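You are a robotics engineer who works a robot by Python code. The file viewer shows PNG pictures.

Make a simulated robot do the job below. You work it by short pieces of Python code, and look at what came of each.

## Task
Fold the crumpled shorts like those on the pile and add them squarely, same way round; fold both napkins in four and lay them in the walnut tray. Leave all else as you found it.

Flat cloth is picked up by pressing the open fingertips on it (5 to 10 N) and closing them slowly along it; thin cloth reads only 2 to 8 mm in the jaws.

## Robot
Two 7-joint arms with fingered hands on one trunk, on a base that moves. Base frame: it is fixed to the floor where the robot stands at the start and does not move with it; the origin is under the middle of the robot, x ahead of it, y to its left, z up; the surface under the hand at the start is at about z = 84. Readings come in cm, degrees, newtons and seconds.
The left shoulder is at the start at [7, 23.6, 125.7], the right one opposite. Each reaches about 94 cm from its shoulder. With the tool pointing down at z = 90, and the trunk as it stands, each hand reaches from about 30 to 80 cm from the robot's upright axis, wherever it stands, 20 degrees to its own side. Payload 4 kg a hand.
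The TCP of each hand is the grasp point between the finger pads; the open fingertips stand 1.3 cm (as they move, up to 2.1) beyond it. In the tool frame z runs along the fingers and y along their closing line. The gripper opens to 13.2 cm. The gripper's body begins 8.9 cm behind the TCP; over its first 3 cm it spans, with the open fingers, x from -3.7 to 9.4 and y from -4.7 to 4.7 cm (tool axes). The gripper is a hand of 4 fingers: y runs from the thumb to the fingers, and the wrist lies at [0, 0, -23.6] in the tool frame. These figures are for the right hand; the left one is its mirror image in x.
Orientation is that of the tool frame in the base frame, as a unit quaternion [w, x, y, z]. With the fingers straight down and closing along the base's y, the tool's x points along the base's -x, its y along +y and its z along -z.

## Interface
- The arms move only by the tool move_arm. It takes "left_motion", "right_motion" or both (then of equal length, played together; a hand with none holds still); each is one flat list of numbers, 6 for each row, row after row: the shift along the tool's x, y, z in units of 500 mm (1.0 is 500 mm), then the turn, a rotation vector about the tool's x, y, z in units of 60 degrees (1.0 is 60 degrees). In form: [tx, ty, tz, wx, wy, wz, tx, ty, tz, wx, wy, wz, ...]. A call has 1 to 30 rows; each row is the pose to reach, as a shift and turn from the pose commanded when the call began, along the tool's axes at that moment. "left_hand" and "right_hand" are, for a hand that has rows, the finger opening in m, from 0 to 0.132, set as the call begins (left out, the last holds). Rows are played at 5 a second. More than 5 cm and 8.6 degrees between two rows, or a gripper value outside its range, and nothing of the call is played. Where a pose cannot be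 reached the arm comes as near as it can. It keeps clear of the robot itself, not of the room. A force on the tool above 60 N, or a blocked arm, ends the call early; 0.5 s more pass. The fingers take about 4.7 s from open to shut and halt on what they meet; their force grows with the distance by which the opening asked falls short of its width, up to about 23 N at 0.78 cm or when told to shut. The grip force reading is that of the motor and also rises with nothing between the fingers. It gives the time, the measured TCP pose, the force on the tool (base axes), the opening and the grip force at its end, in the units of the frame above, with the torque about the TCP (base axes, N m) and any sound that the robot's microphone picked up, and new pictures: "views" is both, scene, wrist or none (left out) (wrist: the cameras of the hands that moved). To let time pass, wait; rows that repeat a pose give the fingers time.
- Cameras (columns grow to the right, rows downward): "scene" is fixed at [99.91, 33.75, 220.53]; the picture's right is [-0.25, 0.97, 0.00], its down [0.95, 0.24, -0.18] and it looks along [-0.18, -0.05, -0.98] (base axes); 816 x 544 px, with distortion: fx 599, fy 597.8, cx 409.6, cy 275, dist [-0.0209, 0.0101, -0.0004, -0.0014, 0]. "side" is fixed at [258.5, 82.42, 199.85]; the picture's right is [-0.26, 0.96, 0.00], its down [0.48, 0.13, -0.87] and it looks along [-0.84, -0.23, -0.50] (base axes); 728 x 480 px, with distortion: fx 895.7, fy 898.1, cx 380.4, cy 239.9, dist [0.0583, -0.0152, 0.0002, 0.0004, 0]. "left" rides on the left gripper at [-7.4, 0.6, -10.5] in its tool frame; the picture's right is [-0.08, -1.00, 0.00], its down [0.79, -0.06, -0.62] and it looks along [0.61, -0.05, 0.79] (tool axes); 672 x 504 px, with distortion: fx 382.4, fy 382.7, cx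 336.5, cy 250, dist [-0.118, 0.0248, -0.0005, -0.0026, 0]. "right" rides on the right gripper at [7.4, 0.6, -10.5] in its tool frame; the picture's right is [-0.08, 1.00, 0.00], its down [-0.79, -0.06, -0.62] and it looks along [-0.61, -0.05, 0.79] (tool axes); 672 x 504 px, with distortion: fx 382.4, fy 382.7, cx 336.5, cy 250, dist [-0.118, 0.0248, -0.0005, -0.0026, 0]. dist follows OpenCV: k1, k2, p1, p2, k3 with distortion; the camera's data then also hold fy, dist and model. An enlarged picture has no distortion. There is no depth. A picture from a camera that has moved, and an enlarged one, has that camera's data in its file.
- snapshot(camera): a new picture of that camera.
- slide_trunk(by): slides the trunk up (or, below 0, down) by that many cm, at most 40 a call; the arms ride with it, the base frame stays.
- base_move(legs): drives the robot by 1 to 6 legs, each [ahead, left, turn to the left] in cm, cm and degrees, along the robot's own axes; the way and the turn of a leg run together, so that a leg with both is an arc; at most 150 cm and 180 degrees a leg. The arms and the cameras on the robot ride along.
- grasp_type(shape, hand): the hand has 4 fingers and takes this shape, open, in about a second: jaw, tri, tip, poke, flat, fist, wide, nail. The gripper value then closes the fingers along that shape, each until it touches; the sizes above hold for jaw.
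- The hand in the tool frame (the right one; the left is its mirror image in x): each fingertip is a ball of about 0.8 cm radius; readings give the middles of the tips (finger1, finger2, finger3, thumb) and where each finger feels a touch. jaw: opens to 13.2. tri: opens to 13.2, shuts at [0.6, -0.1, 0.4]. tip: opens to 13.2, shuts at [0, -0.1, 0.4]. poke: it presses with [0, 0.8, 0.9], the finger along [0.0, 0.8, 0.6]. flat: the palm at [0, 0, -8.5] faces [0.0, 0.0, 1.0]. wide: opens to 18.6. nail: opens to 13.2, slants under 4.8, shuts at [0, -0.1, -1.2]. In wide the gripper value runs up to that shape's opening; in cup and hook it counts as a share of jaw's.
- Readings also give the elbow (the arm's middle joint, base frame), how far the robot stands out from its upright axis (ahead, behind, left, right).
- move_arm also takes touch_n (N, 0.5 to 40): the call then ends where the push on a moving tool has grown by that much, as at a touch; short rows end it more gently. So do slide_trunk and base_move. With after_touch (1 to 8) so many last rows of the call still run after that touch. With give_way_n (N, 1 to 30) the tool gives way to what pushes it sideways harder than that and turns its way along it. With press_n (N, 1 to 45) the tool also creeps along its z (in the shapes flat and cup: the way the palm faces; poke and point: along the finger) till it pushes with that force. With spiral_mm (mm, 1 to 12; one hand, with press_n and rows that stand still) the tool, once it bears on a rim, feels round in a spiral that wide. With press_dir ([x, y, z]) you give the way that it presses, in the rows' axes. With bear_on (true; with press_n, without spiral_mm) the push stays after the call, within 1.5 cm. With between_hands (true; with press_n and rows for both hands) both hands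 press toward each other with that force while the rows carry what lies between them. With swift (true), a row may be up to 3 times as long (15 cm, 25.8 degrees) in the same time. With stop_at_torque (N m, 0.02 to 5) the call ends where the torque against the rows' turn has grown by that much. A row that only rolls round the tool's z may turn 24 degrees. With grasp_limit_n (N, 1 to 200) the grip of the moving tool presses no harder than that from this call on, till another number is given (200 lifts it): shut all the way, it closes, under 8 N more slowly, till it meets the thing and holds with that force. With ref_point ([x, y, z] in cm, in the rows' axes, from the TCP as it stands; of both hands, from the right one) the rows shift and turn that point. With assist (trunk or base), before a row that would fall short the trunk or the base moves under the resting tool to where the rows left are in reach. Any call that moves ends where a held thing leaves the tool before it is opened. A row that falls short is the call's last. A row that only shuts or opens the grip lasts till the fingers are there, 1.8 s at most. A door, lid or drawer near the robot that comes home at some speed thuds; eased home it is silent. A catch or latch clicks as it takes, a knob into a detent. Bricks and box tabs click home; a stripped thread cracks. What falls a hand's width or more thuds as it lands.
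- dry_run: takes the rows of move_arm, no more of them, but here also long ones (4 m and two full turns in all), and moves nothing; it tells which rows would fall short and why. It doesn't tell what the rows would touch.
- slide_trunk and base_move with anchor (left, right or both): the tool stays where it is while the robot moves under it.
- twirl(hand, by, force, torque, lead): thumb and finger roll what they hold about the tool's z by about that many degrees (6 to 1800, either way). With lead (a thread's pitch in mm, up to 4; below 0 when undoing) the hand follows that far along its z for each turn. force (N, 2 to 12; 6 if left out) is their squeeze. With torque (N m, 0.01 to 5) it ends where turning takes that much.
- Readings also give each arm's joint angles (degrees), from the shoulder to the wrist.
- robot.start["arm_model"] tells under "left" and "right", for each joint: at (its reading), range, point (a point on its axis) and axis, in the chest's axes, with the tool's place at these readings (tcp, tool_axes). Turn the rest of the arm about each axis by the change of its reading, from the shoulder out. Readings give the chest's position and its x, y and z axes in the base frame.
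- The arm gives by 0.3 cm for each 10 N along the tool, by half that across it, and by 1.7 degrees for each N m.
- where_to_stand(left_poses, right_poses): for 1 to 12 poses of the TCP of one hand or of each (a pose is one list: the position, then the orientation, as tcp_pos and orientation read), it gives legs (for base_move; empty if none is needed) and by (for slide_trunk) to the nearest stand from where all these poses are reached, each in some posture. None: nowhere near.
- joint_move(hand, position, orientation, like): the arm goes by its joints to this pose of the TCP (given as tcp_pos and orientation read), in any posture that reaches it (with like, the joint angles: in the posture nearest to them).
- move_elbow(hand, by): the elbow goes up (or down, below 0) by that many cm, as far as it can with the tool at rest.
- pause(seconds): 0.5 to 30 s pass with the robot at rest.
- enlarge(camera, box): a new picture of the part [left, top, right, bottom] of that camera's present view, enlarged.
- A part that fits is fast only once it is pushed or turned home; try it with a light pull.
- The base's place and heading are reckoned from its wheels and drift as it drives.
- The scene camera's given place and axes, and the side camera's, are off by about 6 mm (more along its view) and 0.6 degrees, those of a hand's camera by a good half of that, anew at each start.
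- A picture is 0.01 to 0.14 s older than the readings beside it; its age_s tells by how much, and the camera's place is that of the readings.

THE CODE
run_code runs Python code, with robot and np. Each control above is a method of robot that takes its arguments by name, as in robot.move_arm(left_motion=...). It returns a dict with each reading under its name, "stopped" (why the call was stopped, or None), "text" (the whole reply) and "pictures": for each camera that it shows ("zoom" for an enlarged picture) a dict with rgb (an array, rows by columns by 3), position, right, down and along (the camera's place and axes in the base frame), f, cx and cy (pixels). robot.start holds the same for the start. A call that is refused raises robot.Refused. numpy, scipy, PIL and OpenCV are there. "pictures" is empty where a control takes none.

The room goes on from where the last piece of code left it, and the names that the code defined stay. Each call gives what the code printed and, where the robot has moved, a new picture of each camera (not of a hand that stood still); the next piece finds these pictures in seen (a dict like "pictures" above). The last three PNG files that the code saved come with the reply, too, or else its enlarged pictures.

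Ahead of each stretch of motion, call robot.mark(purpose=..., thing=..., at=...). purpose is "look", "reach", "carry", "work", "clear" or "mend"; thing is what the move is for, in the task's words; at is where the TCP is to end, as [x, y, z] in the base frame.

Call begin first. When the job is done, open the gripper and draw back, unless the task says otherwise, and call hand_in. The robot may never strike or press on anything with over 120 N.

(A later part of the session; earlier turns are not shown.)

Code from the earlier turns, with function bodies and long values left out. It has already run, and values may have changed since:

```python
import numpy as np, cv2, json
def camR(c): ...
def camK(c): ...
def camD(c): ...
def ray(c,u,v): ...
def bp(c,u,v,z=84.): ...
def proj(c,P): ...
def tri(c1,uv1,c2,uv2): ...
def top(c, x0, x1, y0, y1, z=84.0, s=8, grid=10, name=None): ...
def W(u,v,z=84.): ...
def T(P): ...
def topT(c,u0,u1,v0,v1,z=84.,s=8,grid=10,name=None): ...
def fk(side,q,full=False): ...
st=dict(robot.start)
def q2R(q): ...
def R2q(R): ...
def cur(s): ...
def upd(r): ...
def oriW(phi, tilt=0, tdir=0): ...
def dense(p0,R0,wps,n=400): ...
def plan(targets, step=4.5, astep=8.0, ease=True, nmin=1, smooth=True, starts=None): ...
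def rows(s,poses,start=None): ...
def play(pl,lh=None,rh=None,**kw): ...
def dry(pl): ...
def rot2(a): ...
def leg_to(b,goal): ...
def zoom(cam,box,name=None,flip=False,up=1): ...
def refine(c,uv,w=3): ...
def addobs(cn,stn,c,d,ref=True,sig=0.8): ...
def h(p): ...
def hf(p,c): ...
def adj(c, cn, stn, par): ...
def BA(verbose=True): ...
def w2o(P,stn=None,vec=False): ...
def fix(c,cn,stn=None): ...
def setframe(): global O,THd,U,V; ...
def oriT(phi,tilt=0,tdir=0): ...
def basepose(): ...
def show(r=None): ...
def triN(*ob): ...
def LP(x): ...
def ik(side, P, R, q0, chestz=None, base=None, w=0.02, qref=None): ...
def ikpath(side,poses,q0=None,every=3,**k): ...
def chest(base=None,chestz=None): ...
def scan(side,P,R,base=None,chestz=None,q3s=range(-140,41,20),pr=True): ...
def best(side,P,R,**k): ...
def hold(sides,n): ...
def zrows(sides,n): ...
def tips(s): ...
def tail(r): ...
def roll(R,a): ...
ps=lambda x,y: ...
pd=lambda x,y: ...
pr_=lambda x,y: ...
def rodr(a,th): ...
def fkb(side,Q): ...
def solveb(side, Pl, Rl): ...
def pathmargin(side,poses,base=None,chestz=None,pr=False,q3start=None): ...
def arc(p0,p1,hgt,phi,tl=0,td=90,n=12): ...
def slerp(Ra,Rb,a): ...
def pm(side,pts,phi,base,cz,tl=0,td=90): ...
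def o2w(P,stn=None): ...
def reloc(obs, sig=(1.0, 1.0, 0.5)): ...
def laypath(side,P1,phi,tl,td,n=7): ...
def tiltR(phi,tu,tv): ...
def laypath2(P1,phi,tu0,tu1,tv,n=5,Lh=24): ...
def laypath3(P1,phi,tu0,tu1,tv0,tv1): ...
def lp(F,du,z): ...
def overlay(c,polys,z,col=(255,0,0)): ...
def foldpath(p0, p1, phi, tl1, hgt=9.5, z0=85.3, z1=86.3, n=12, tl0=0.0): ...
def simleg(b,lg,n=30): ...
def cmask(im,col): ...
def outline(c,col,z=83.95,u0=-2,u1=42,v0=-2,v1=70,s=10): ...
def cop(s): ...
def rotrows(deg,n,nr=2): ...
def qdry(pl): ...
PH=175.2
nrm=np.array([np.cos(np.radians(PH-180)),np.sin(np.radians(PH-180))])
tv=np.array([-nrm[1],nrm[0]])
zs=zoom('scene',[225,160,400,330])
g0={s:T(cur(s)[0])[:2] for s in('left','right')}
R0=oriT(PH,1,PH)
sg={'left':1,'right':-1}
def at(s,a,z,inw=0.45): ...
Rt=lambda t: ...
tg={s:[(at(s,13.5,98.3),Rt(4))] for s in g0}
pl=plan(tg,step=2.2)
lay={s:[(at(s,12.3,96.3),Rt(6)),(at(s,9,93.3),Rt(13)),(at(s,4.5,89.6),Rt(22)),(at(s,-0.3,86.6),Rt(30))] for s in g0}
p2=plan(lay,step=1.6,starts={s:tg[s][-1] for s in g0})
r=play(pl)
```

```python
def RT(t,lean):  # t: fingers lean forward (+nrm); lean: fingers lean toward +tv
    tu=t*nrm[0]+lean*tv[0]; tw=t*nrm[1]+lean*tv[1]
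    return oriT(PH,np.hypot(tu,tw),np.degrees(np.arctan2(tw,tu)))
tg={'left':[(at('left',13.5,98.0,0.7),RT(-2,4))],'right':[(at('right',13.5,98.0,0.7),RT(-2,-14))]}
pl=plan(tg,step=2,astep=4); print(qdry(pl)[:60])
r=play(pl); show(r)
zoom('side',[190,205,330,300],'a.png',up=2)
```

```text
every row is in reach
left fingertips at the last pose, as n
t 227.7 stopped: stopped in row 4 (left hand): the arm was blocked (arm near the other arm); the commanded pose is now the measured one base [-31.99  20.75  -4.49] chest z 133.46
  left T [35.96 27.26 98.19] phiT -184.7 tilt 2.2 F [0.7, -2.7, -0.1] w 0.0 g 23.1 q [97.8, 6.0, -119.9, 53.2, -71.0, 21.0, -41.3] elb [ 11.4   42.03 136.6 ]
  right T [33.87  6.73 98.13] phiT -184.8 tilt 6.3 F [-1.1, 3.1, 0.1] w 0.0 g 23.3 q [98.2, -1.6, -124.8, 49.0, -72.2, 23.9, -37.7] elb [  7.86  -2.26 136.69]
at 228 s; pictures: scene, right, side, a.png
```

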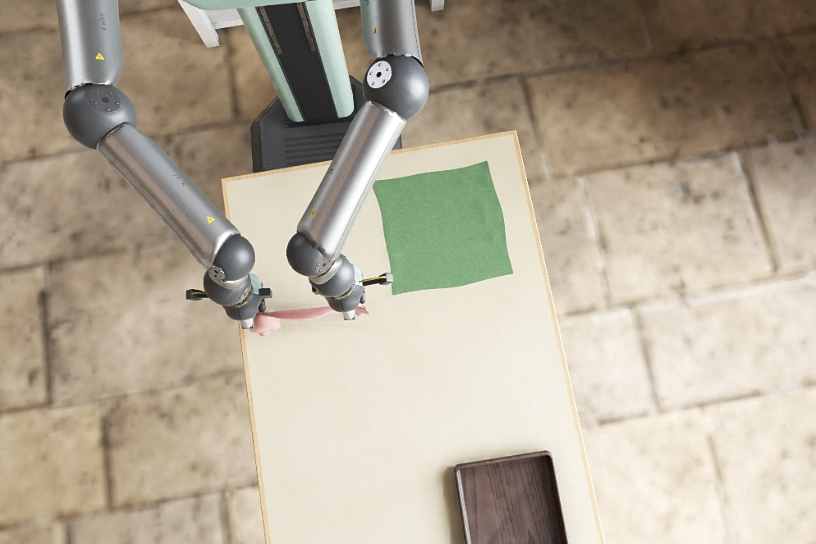

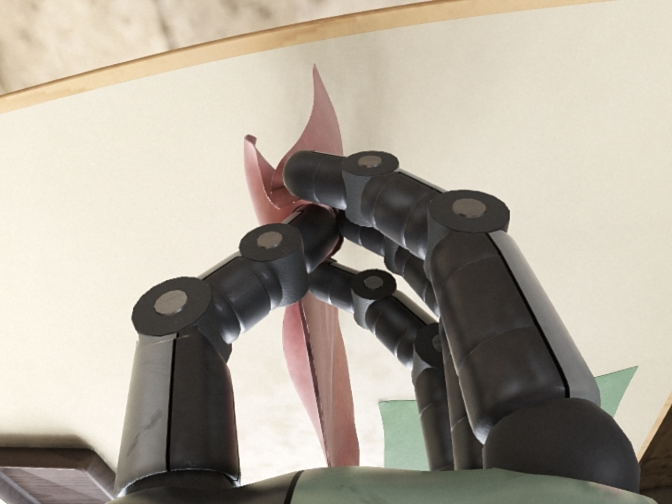

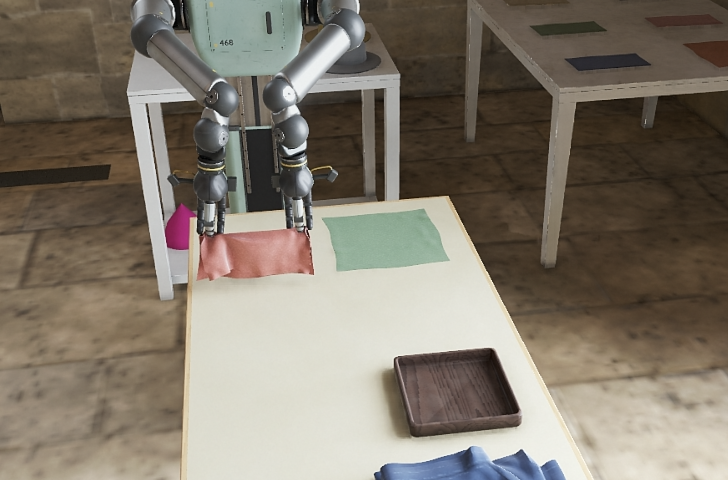

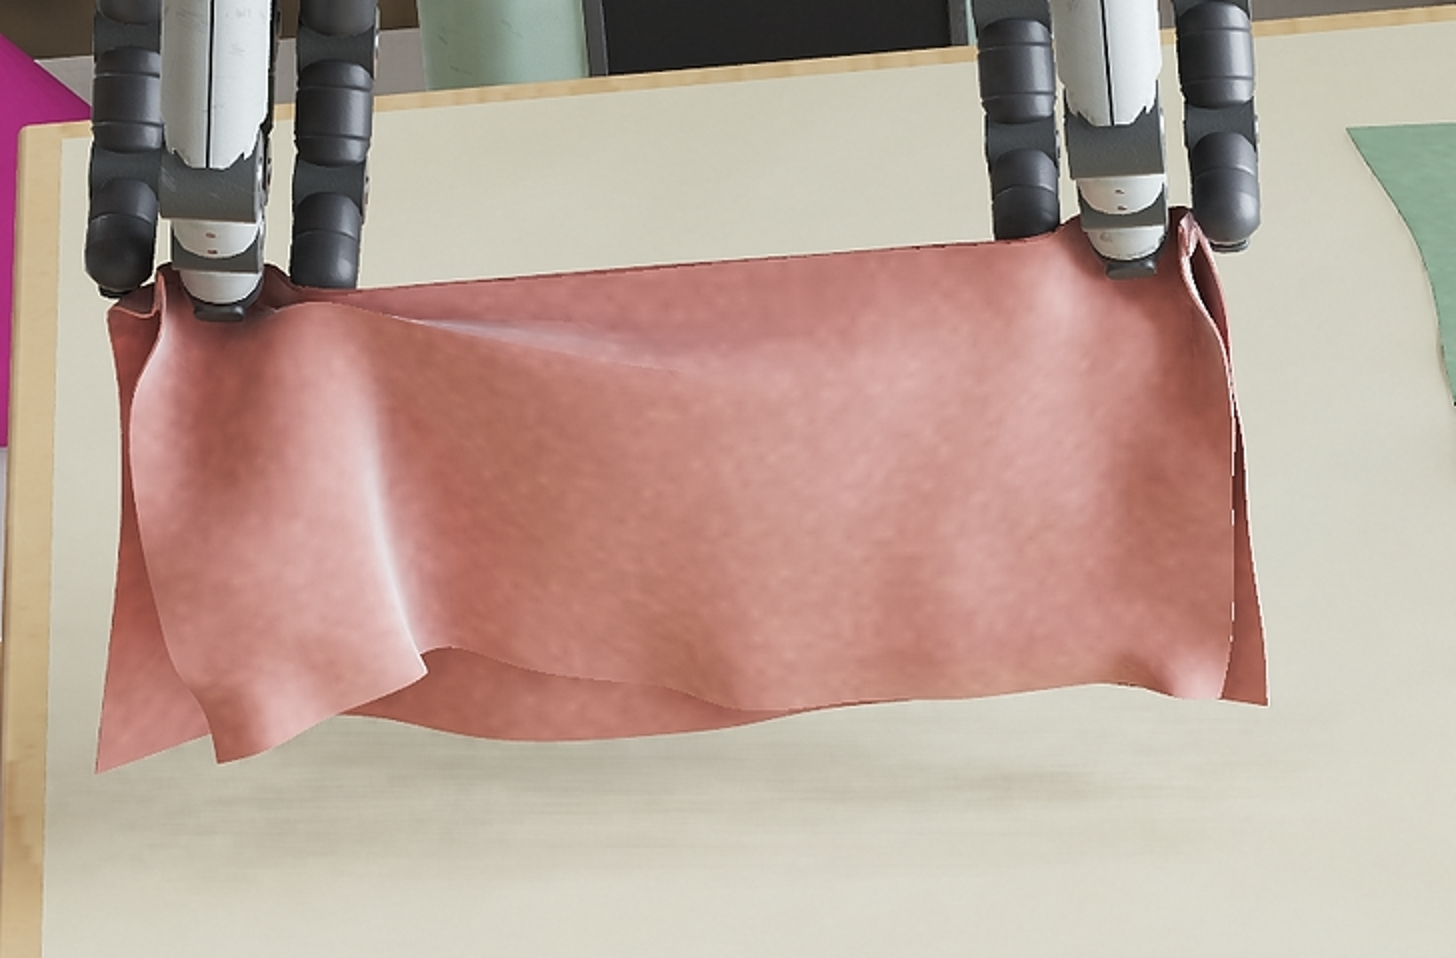

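```python
tg={'left':[(at('left',13.5,98.0,0.6),RT(2,0))],'right':[(at('right',13.5,98.0,0.6),RT(2,0))]}
pl=plan(tg,step=2,astep=3,nmin=4)
r=play(pl,grasp_limit_n=9); show(r)
for s in('left','right'): print(st[s+'_fingertips'])
zoom('side',[190,205,330,300],'a.png',up=2)
```

```text
t 230.8 stopped: None base [-31.99  20.75  -4.49] chest z 133.46
  left T [35.91 27.32 97.98] phiT -184.7 tilt 1.8 F [0.0, -0.2, 0.1] w 0.0 g 8.7 q [97.7, 8.4, -118.5, 56.1, -69.6, 19.5, -40.4] elb [ 11.46  43.49 136.7 ]
  right T [33.89  6.83 97.99] phiT -184.8 tilt 2.3 F [-0.2, 0.4, 0.1] w 0.0 g 9.0 q [98.5, 5.5, -120.1, 56.8, -67.9, 20.6, -35.9] elb [  7.62  -6.47 137.1 ]
[[-2.25, -0.3, 0.38], [0.03, 0.83, 0.79], [2.3, -0.28, 0.39], [0.03, -0.93, 0.39]]
[[2.2, -0.26, 0.27], [0.01, 0.64, 0.64], [-2.31, -0.51, 0.41], [0.03, -1.13, 0.17]]
at 231 s; pictures: scene, right, side, a.png
```

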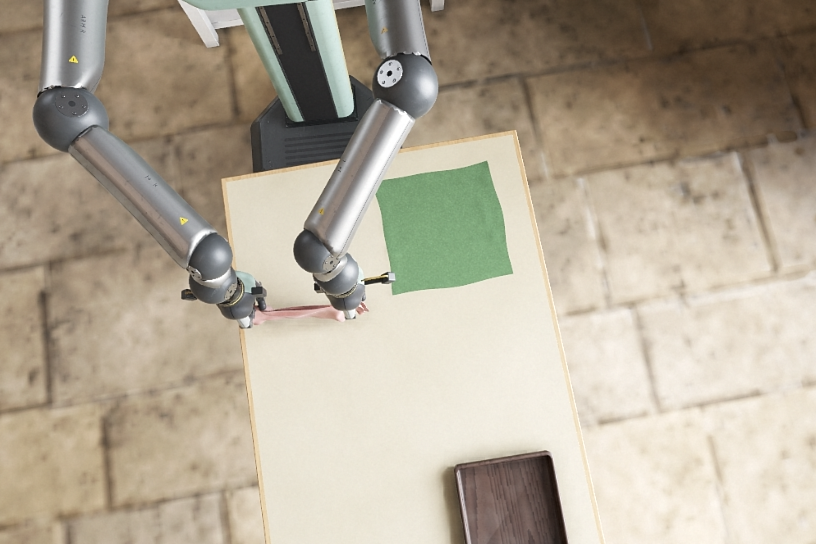

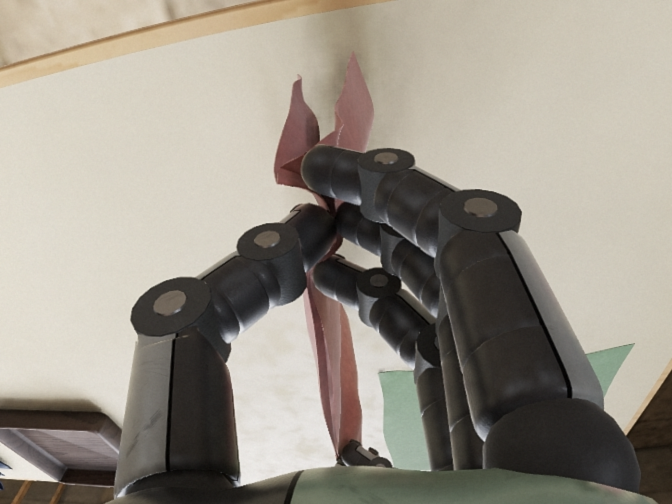

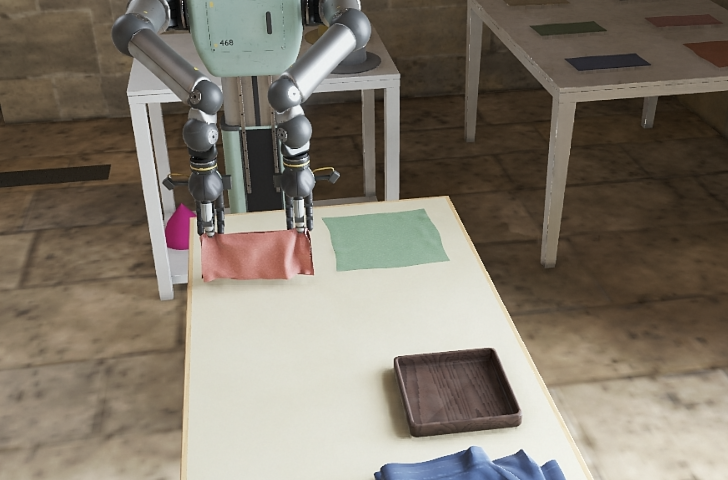

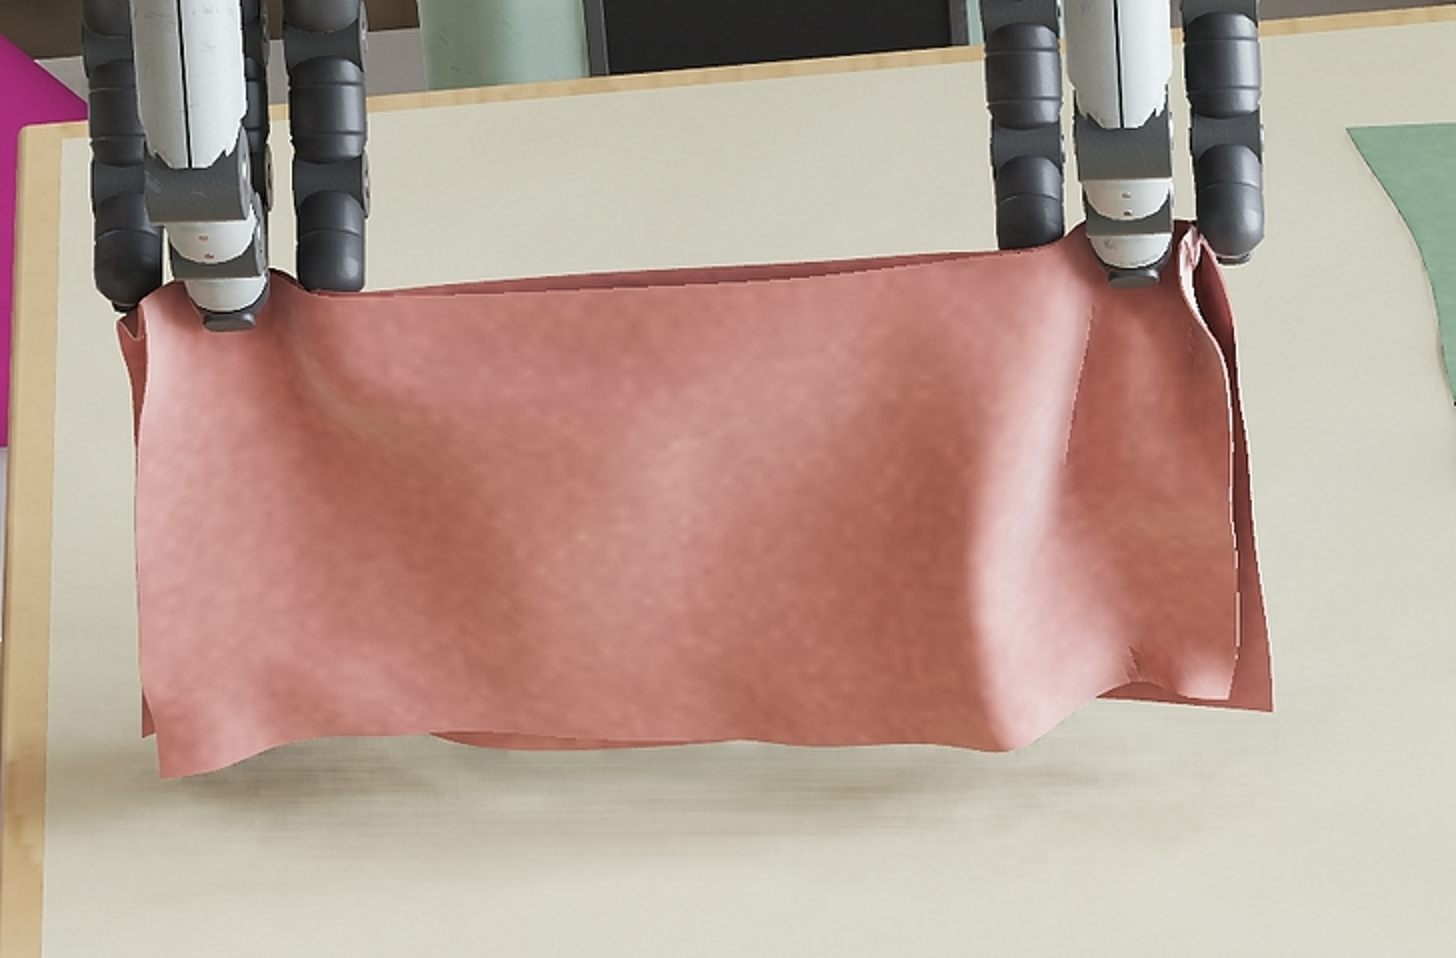

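```python
tg={'left':[(at('left',13.3,97.5,0.15),RT(4,0))],'right':[(at('right',13.3,97.5,0.15),RT(4,0))]}
r=play(plan(tg,nmin=3)); show(r)
zoom('side',[190,205,330,300],'a.png',up=2)
```

```text
t 232.8 stopped: None base [-31.99  20.75  -4.49] chest z 133.46
  left T [35.62 27.56 97.53] phiT -185.0 tilt 4.3 F [0.6, -2.0, 0.1] w 0.0 g 9.0 q [97.8, 11.7, -117.1, 62.2, -67.5, 14.8, -37.7] elb [ 11.4   45.49 136.7 ]
  right T [33.55  6.58 97.49] phiT -184.6 tilt 3.8 F [-0.7, 2.0, 0.0] w 0.0 g 8.9 q [98.4, 8.0, -119.0, 61.1, -66.4, 17.2, -34.1] elb [  7.46  -7.92 137.  ]
at 233 s; pictures: scene, right, left, side, a.png
```

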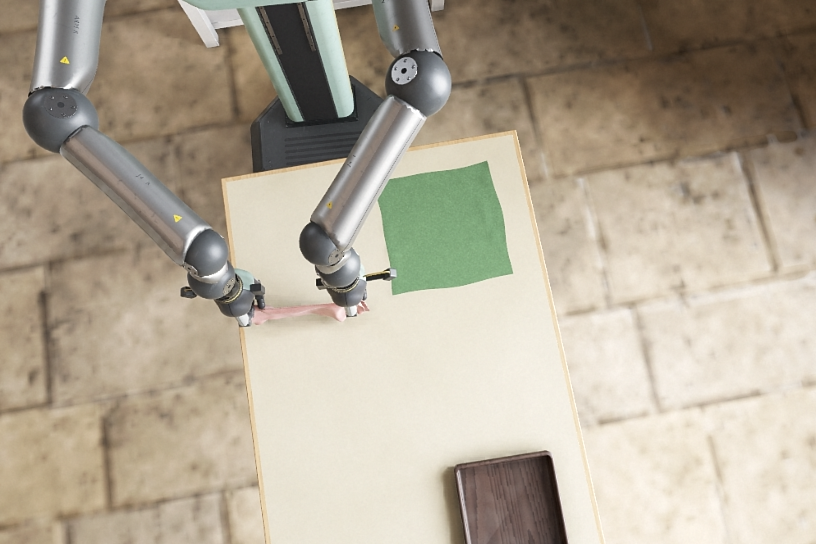

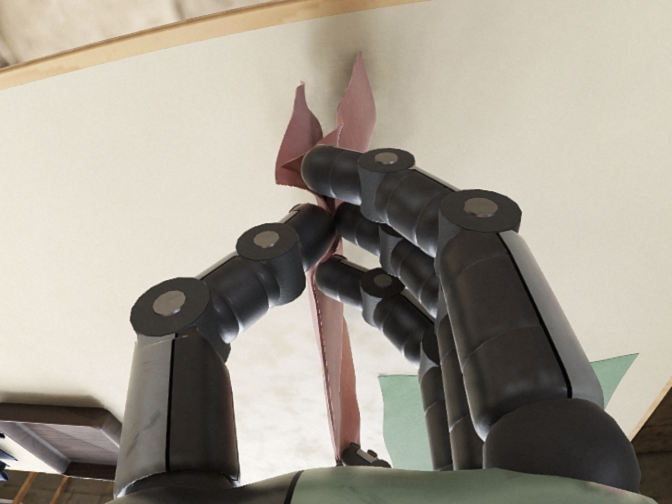

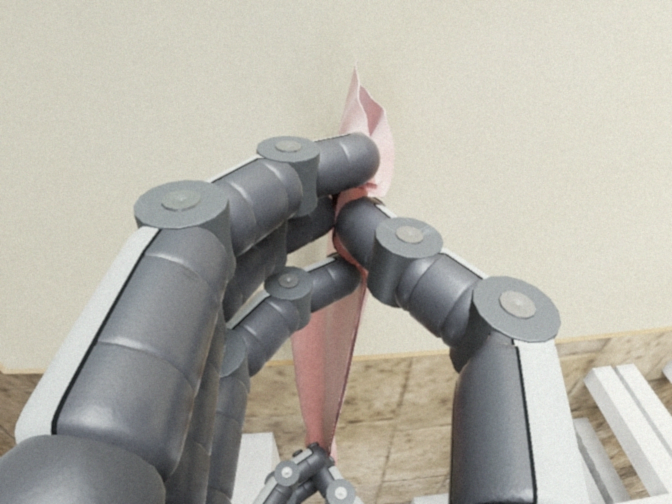

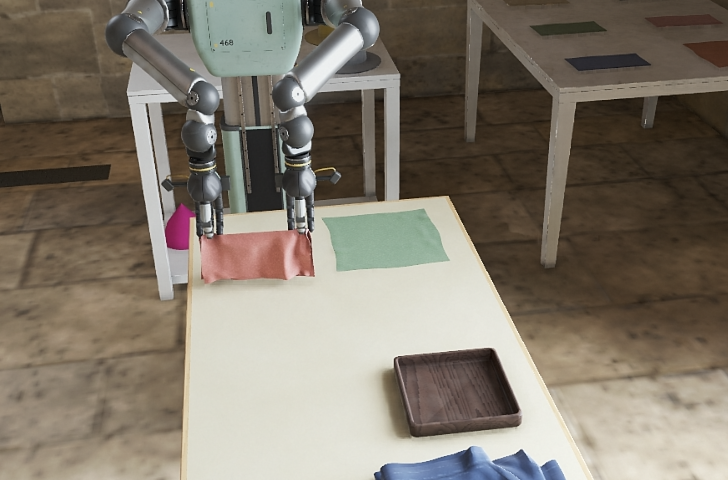

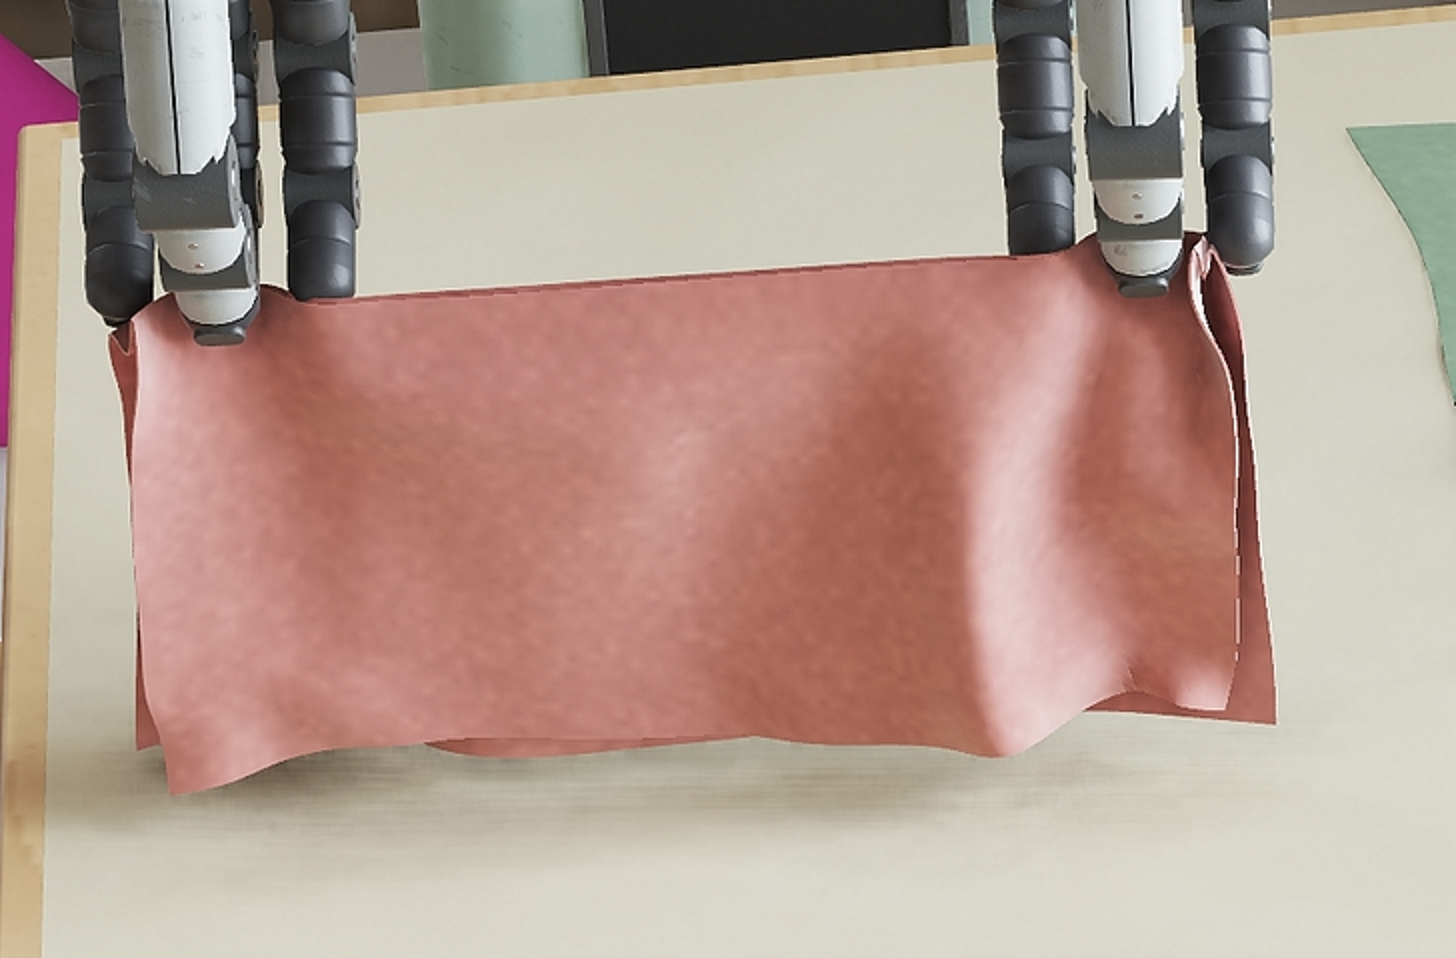

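```python
lay={s:[(at(s,11.2,96.2,0.25),RT(7,0)),(at(s,8.2,94.0,0.3),RT(14,0)),(at(s,4.0,90.1,0.3),RT(23,0)),(at(s,0,86.5,0.3),RT(32,0))] for s in g0}
pl=plan(lay,step=1.4); print(qdry(pl)[:60])
r=play(pl); show(r)
for s in('left','right'): print(tips(s))
zoom('side',[190,215,330,295],'a.png',up=2)
zs=zoom('scene',[225,160,400,330]); topT(fix(zs,'scene'),-2,42,-2,40,84.05,16,5,'b.png');
```

```text
every row is in reach
left fingertips at the last pose, as n
t 237.1 stopped: None base [-31.99  20.75  -4.49] chest z 133.47
  left T [22.59 28.62 86.56] phiT -184.9 tilt 32.0 F [0.6, -1.4, 0.7] w 0.0 g 8.8 q [86.9, 26.2, -124.3, 109.4, -48.9, -45.4, -14.5] elb [  9.7   54.26 130.01]
  right T [20.43  7.73 86.48] phiT -184.8 tilt 32.1 F [-0.1, 0.8, -0.1] w 0.0 g 9.0 q [88.2, 19.2, -126.0, 108.0, -52.0, -44.5, -5.7] elb [  5.85 -14.71 130.6 ]
[[23.23 30.83 86.4 ]
 [22.3  28.62 85.45]
 [22.84 26.28 86.46]
 [23.58 28.51 86.72]]
[[20.61  5.51 86.39]
 [20.4   7.66 85.59]
 [21.13 10.   86.47]
 [21.47  7.61 86.94]]
at 237 s; pictures: scene, right, left, side, a.png, b.png
```

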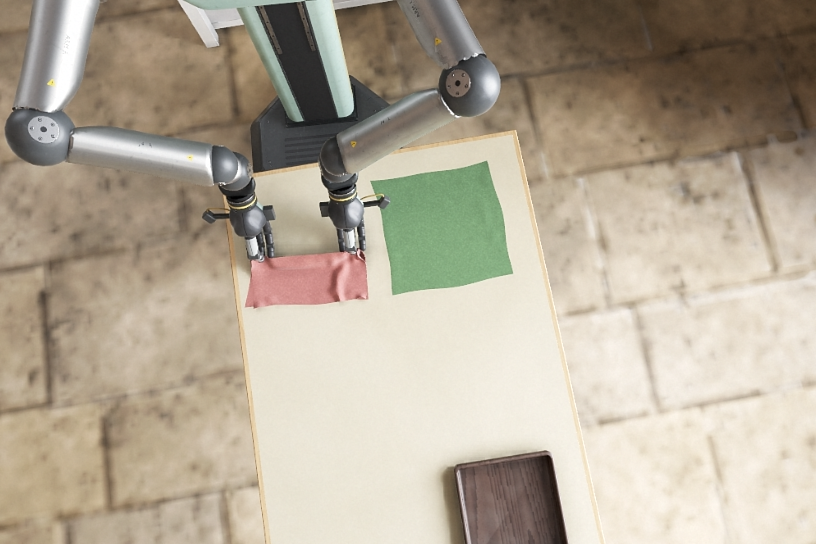

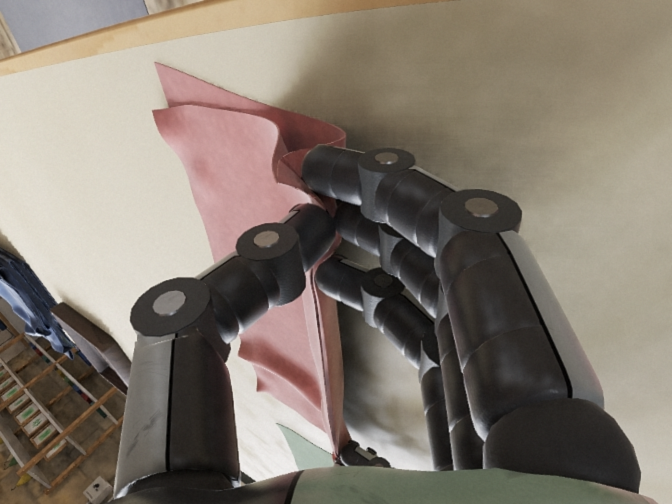

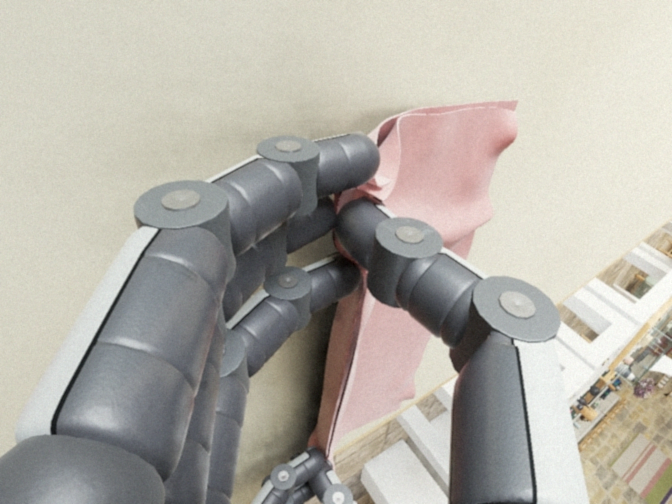

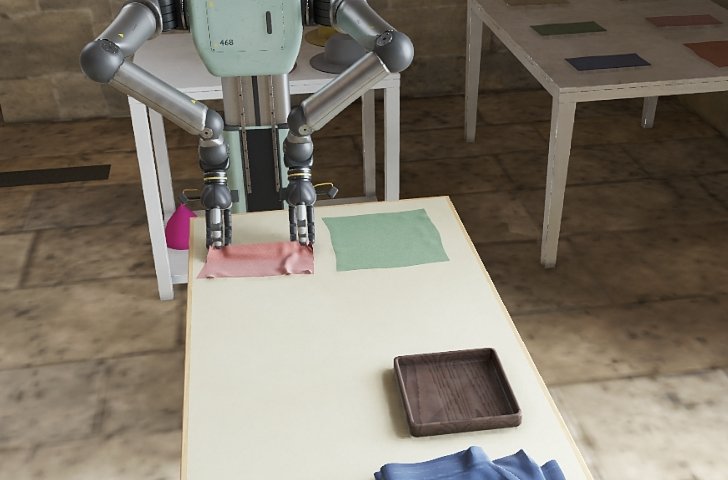

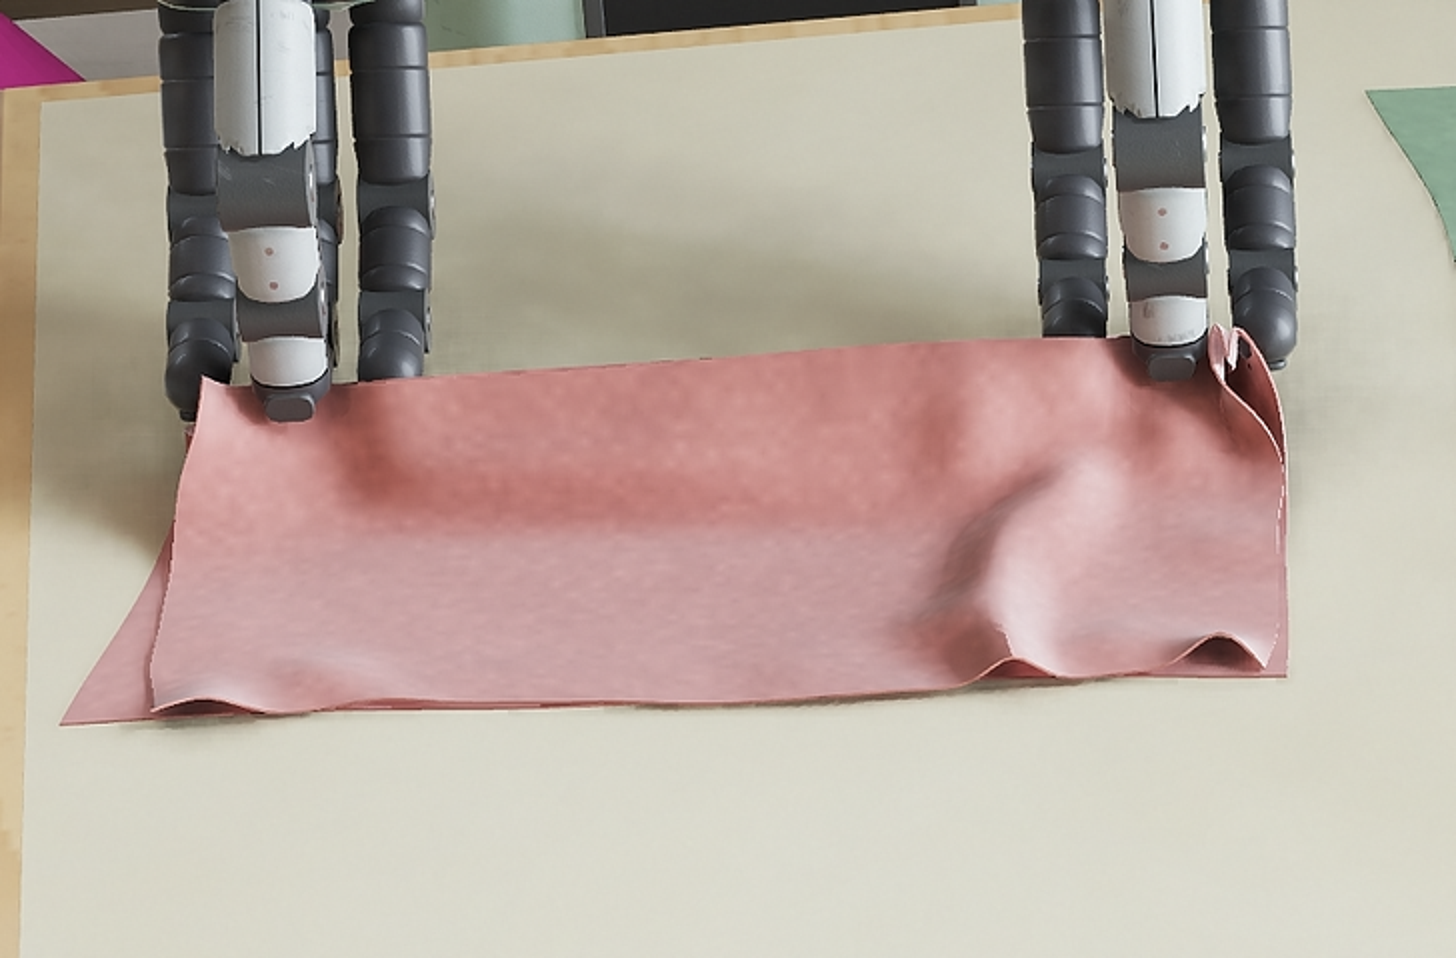

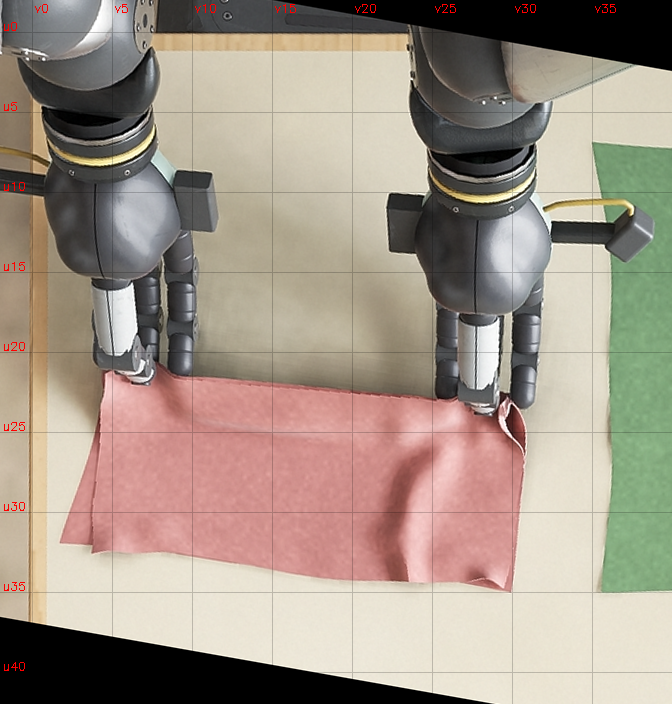

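```python
robot.mark(purpose='clear',thing='pink napkin',at=LP(at('right',-7,88.5)))
keys=[(-0.3,86.55,31),(-0.6,86.65,30),(-1.0,86.7,28),(-1.6,86.7,25),(-2.5,86.6,21),(-3.6,86.5,17),(-4.8,86.5,13),(-6,86.8,10),(-7,87.8,8),(-7.5,89,7)]
pl={s:[(at(s,a,z,0.2),RT(t,0)) for a,z,t in keys] for s in g0}
r=play(pl,lh=2.6,rh=2.6); show(r)
zoom('side',[190,215,330,295],'a.png',up=2)
zs=zoom('scene',[225,160,400,330]); topT(fix(zs,'scene'),-2,42,-2,40,84.05,16,5,'b.png');
```

```text
t 239.6 stopped: None base [-31.99  20.75  -4.49] chest z 133.49
  left T [15.   29.34 88.97] phiT -184.6 tilt 7.2 F [0.2, 0.2, -0.1] w 2.65 g 0.2 q [91.0, 27.9, -117.0, 111.5, -63.5, -15.9, -8.9] elb [  9.7   55.04 132.61]
  right T [12.92  8.27 89.02] phiT -185.0 tilt 7.0 F [-0.1, -0.1, 0.0] w 2.67 g 0.0 q [92.5, 22.1, -118.7, 110.4, -62.6, -14.4, -3.5] elb [  5.38 -16.16 133.41]
at 240 s; pictures: scene, right, left, side, a.png, b.png
```

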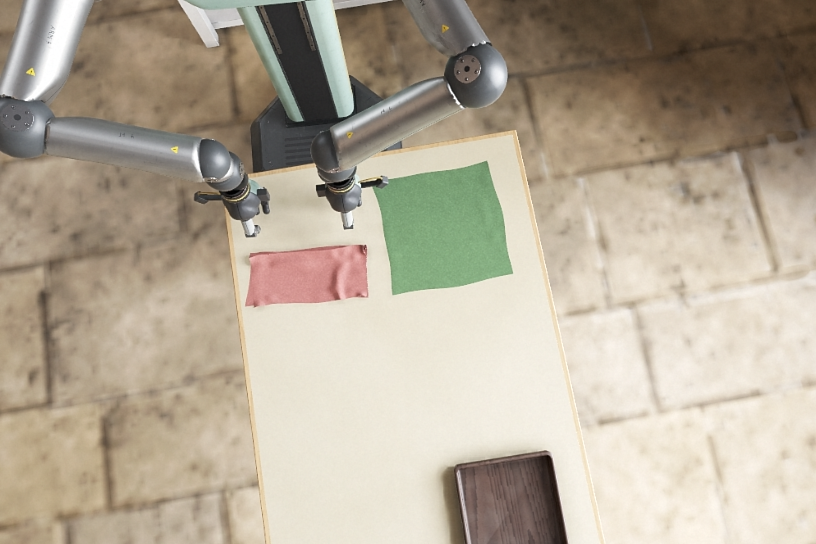

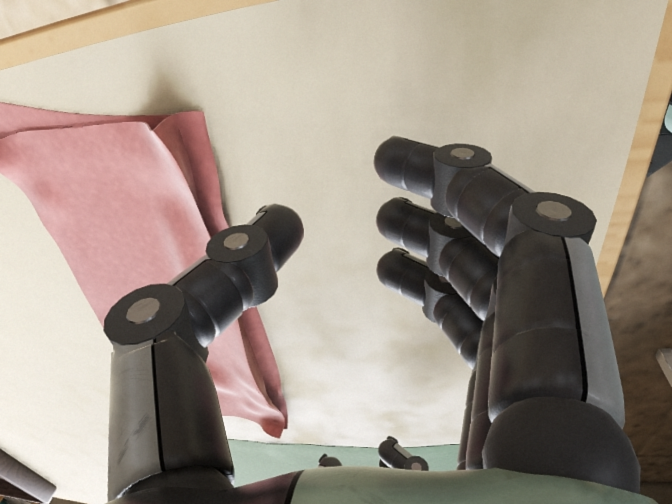

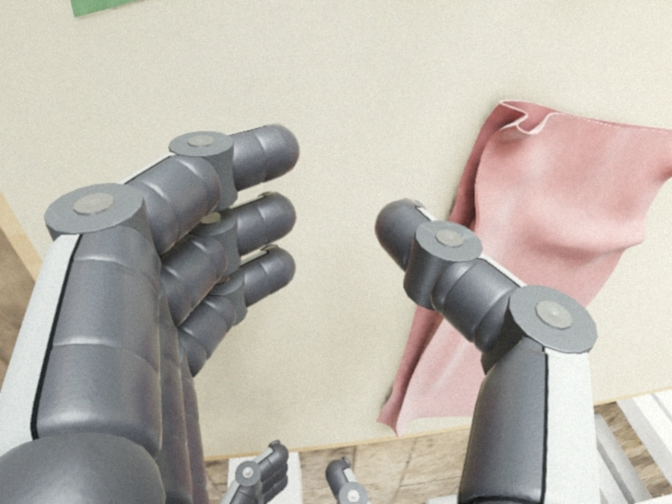

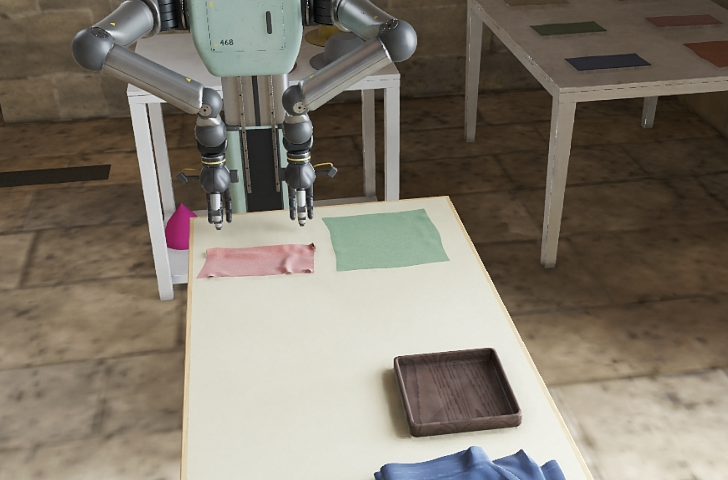

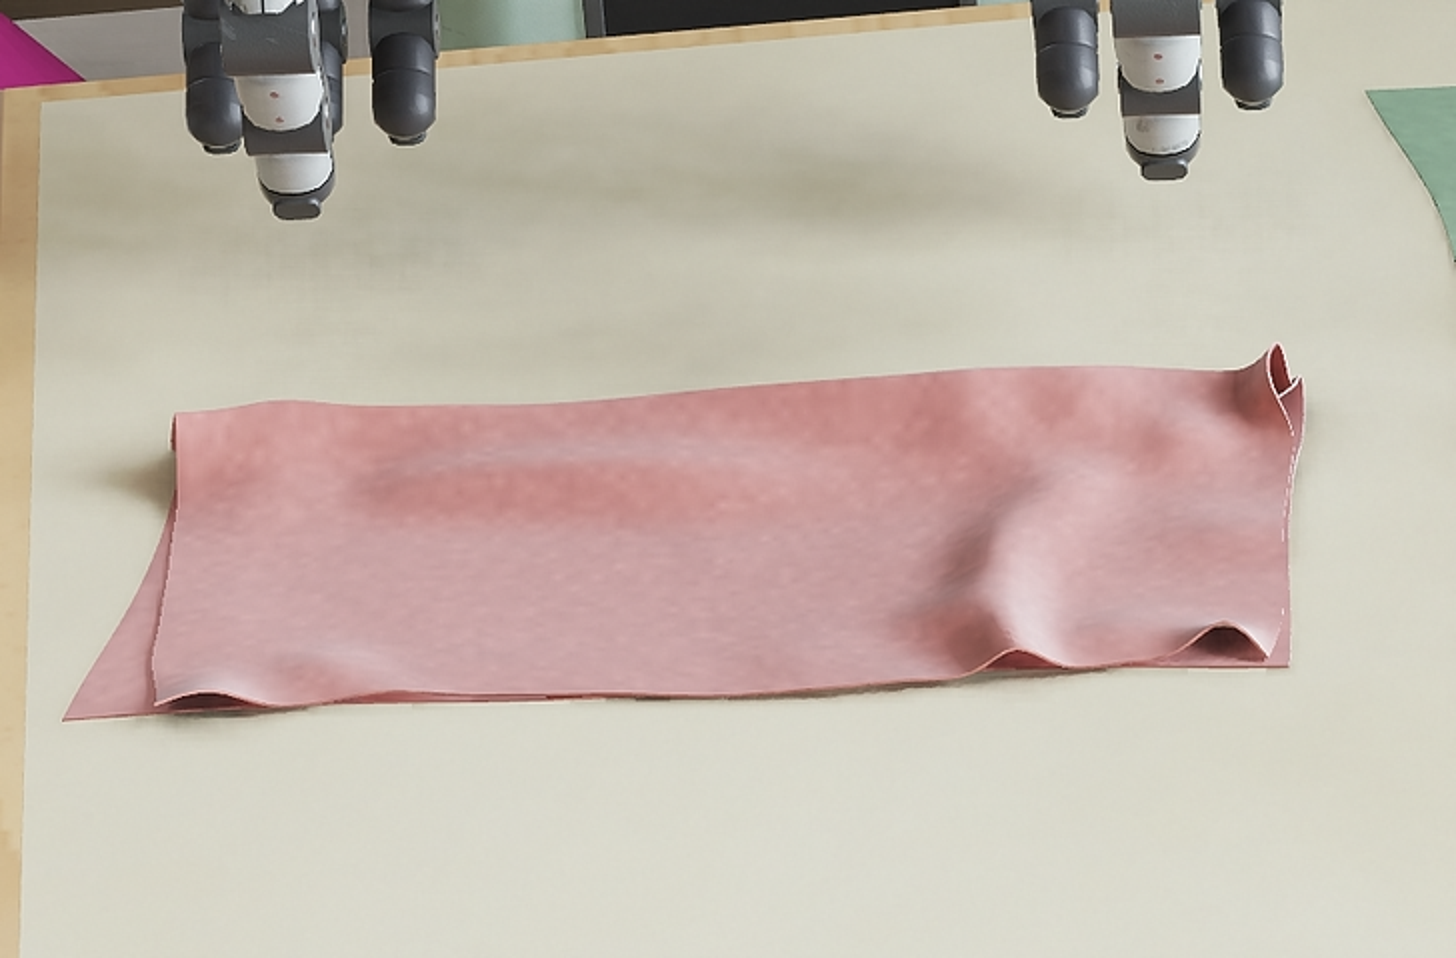

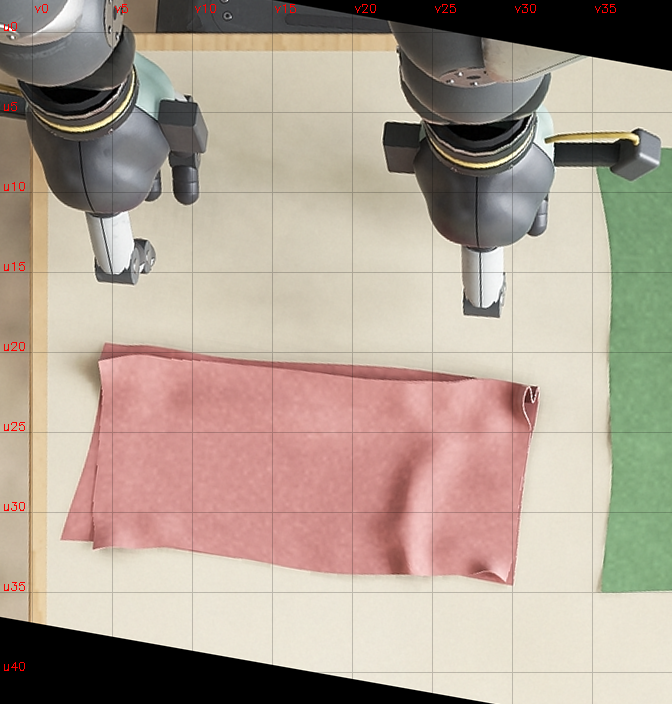

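```python
z1=zoom('left',[420,70,672,290],'a.png',up=2); z2=zoom('right',[0,70,300,450],'b.png',up=2)
print(z1['rgb'].shape,z2['rgb'].shape)
sdz=zoom('side',[190,215,330,295]); zs=zoom('scene',[235,230,385,320],'c.png',up=2)
```

```text
(506, 672, 3) (506, 672, 3)
at 240 s; pictures: a.png, b.png, c.png
```

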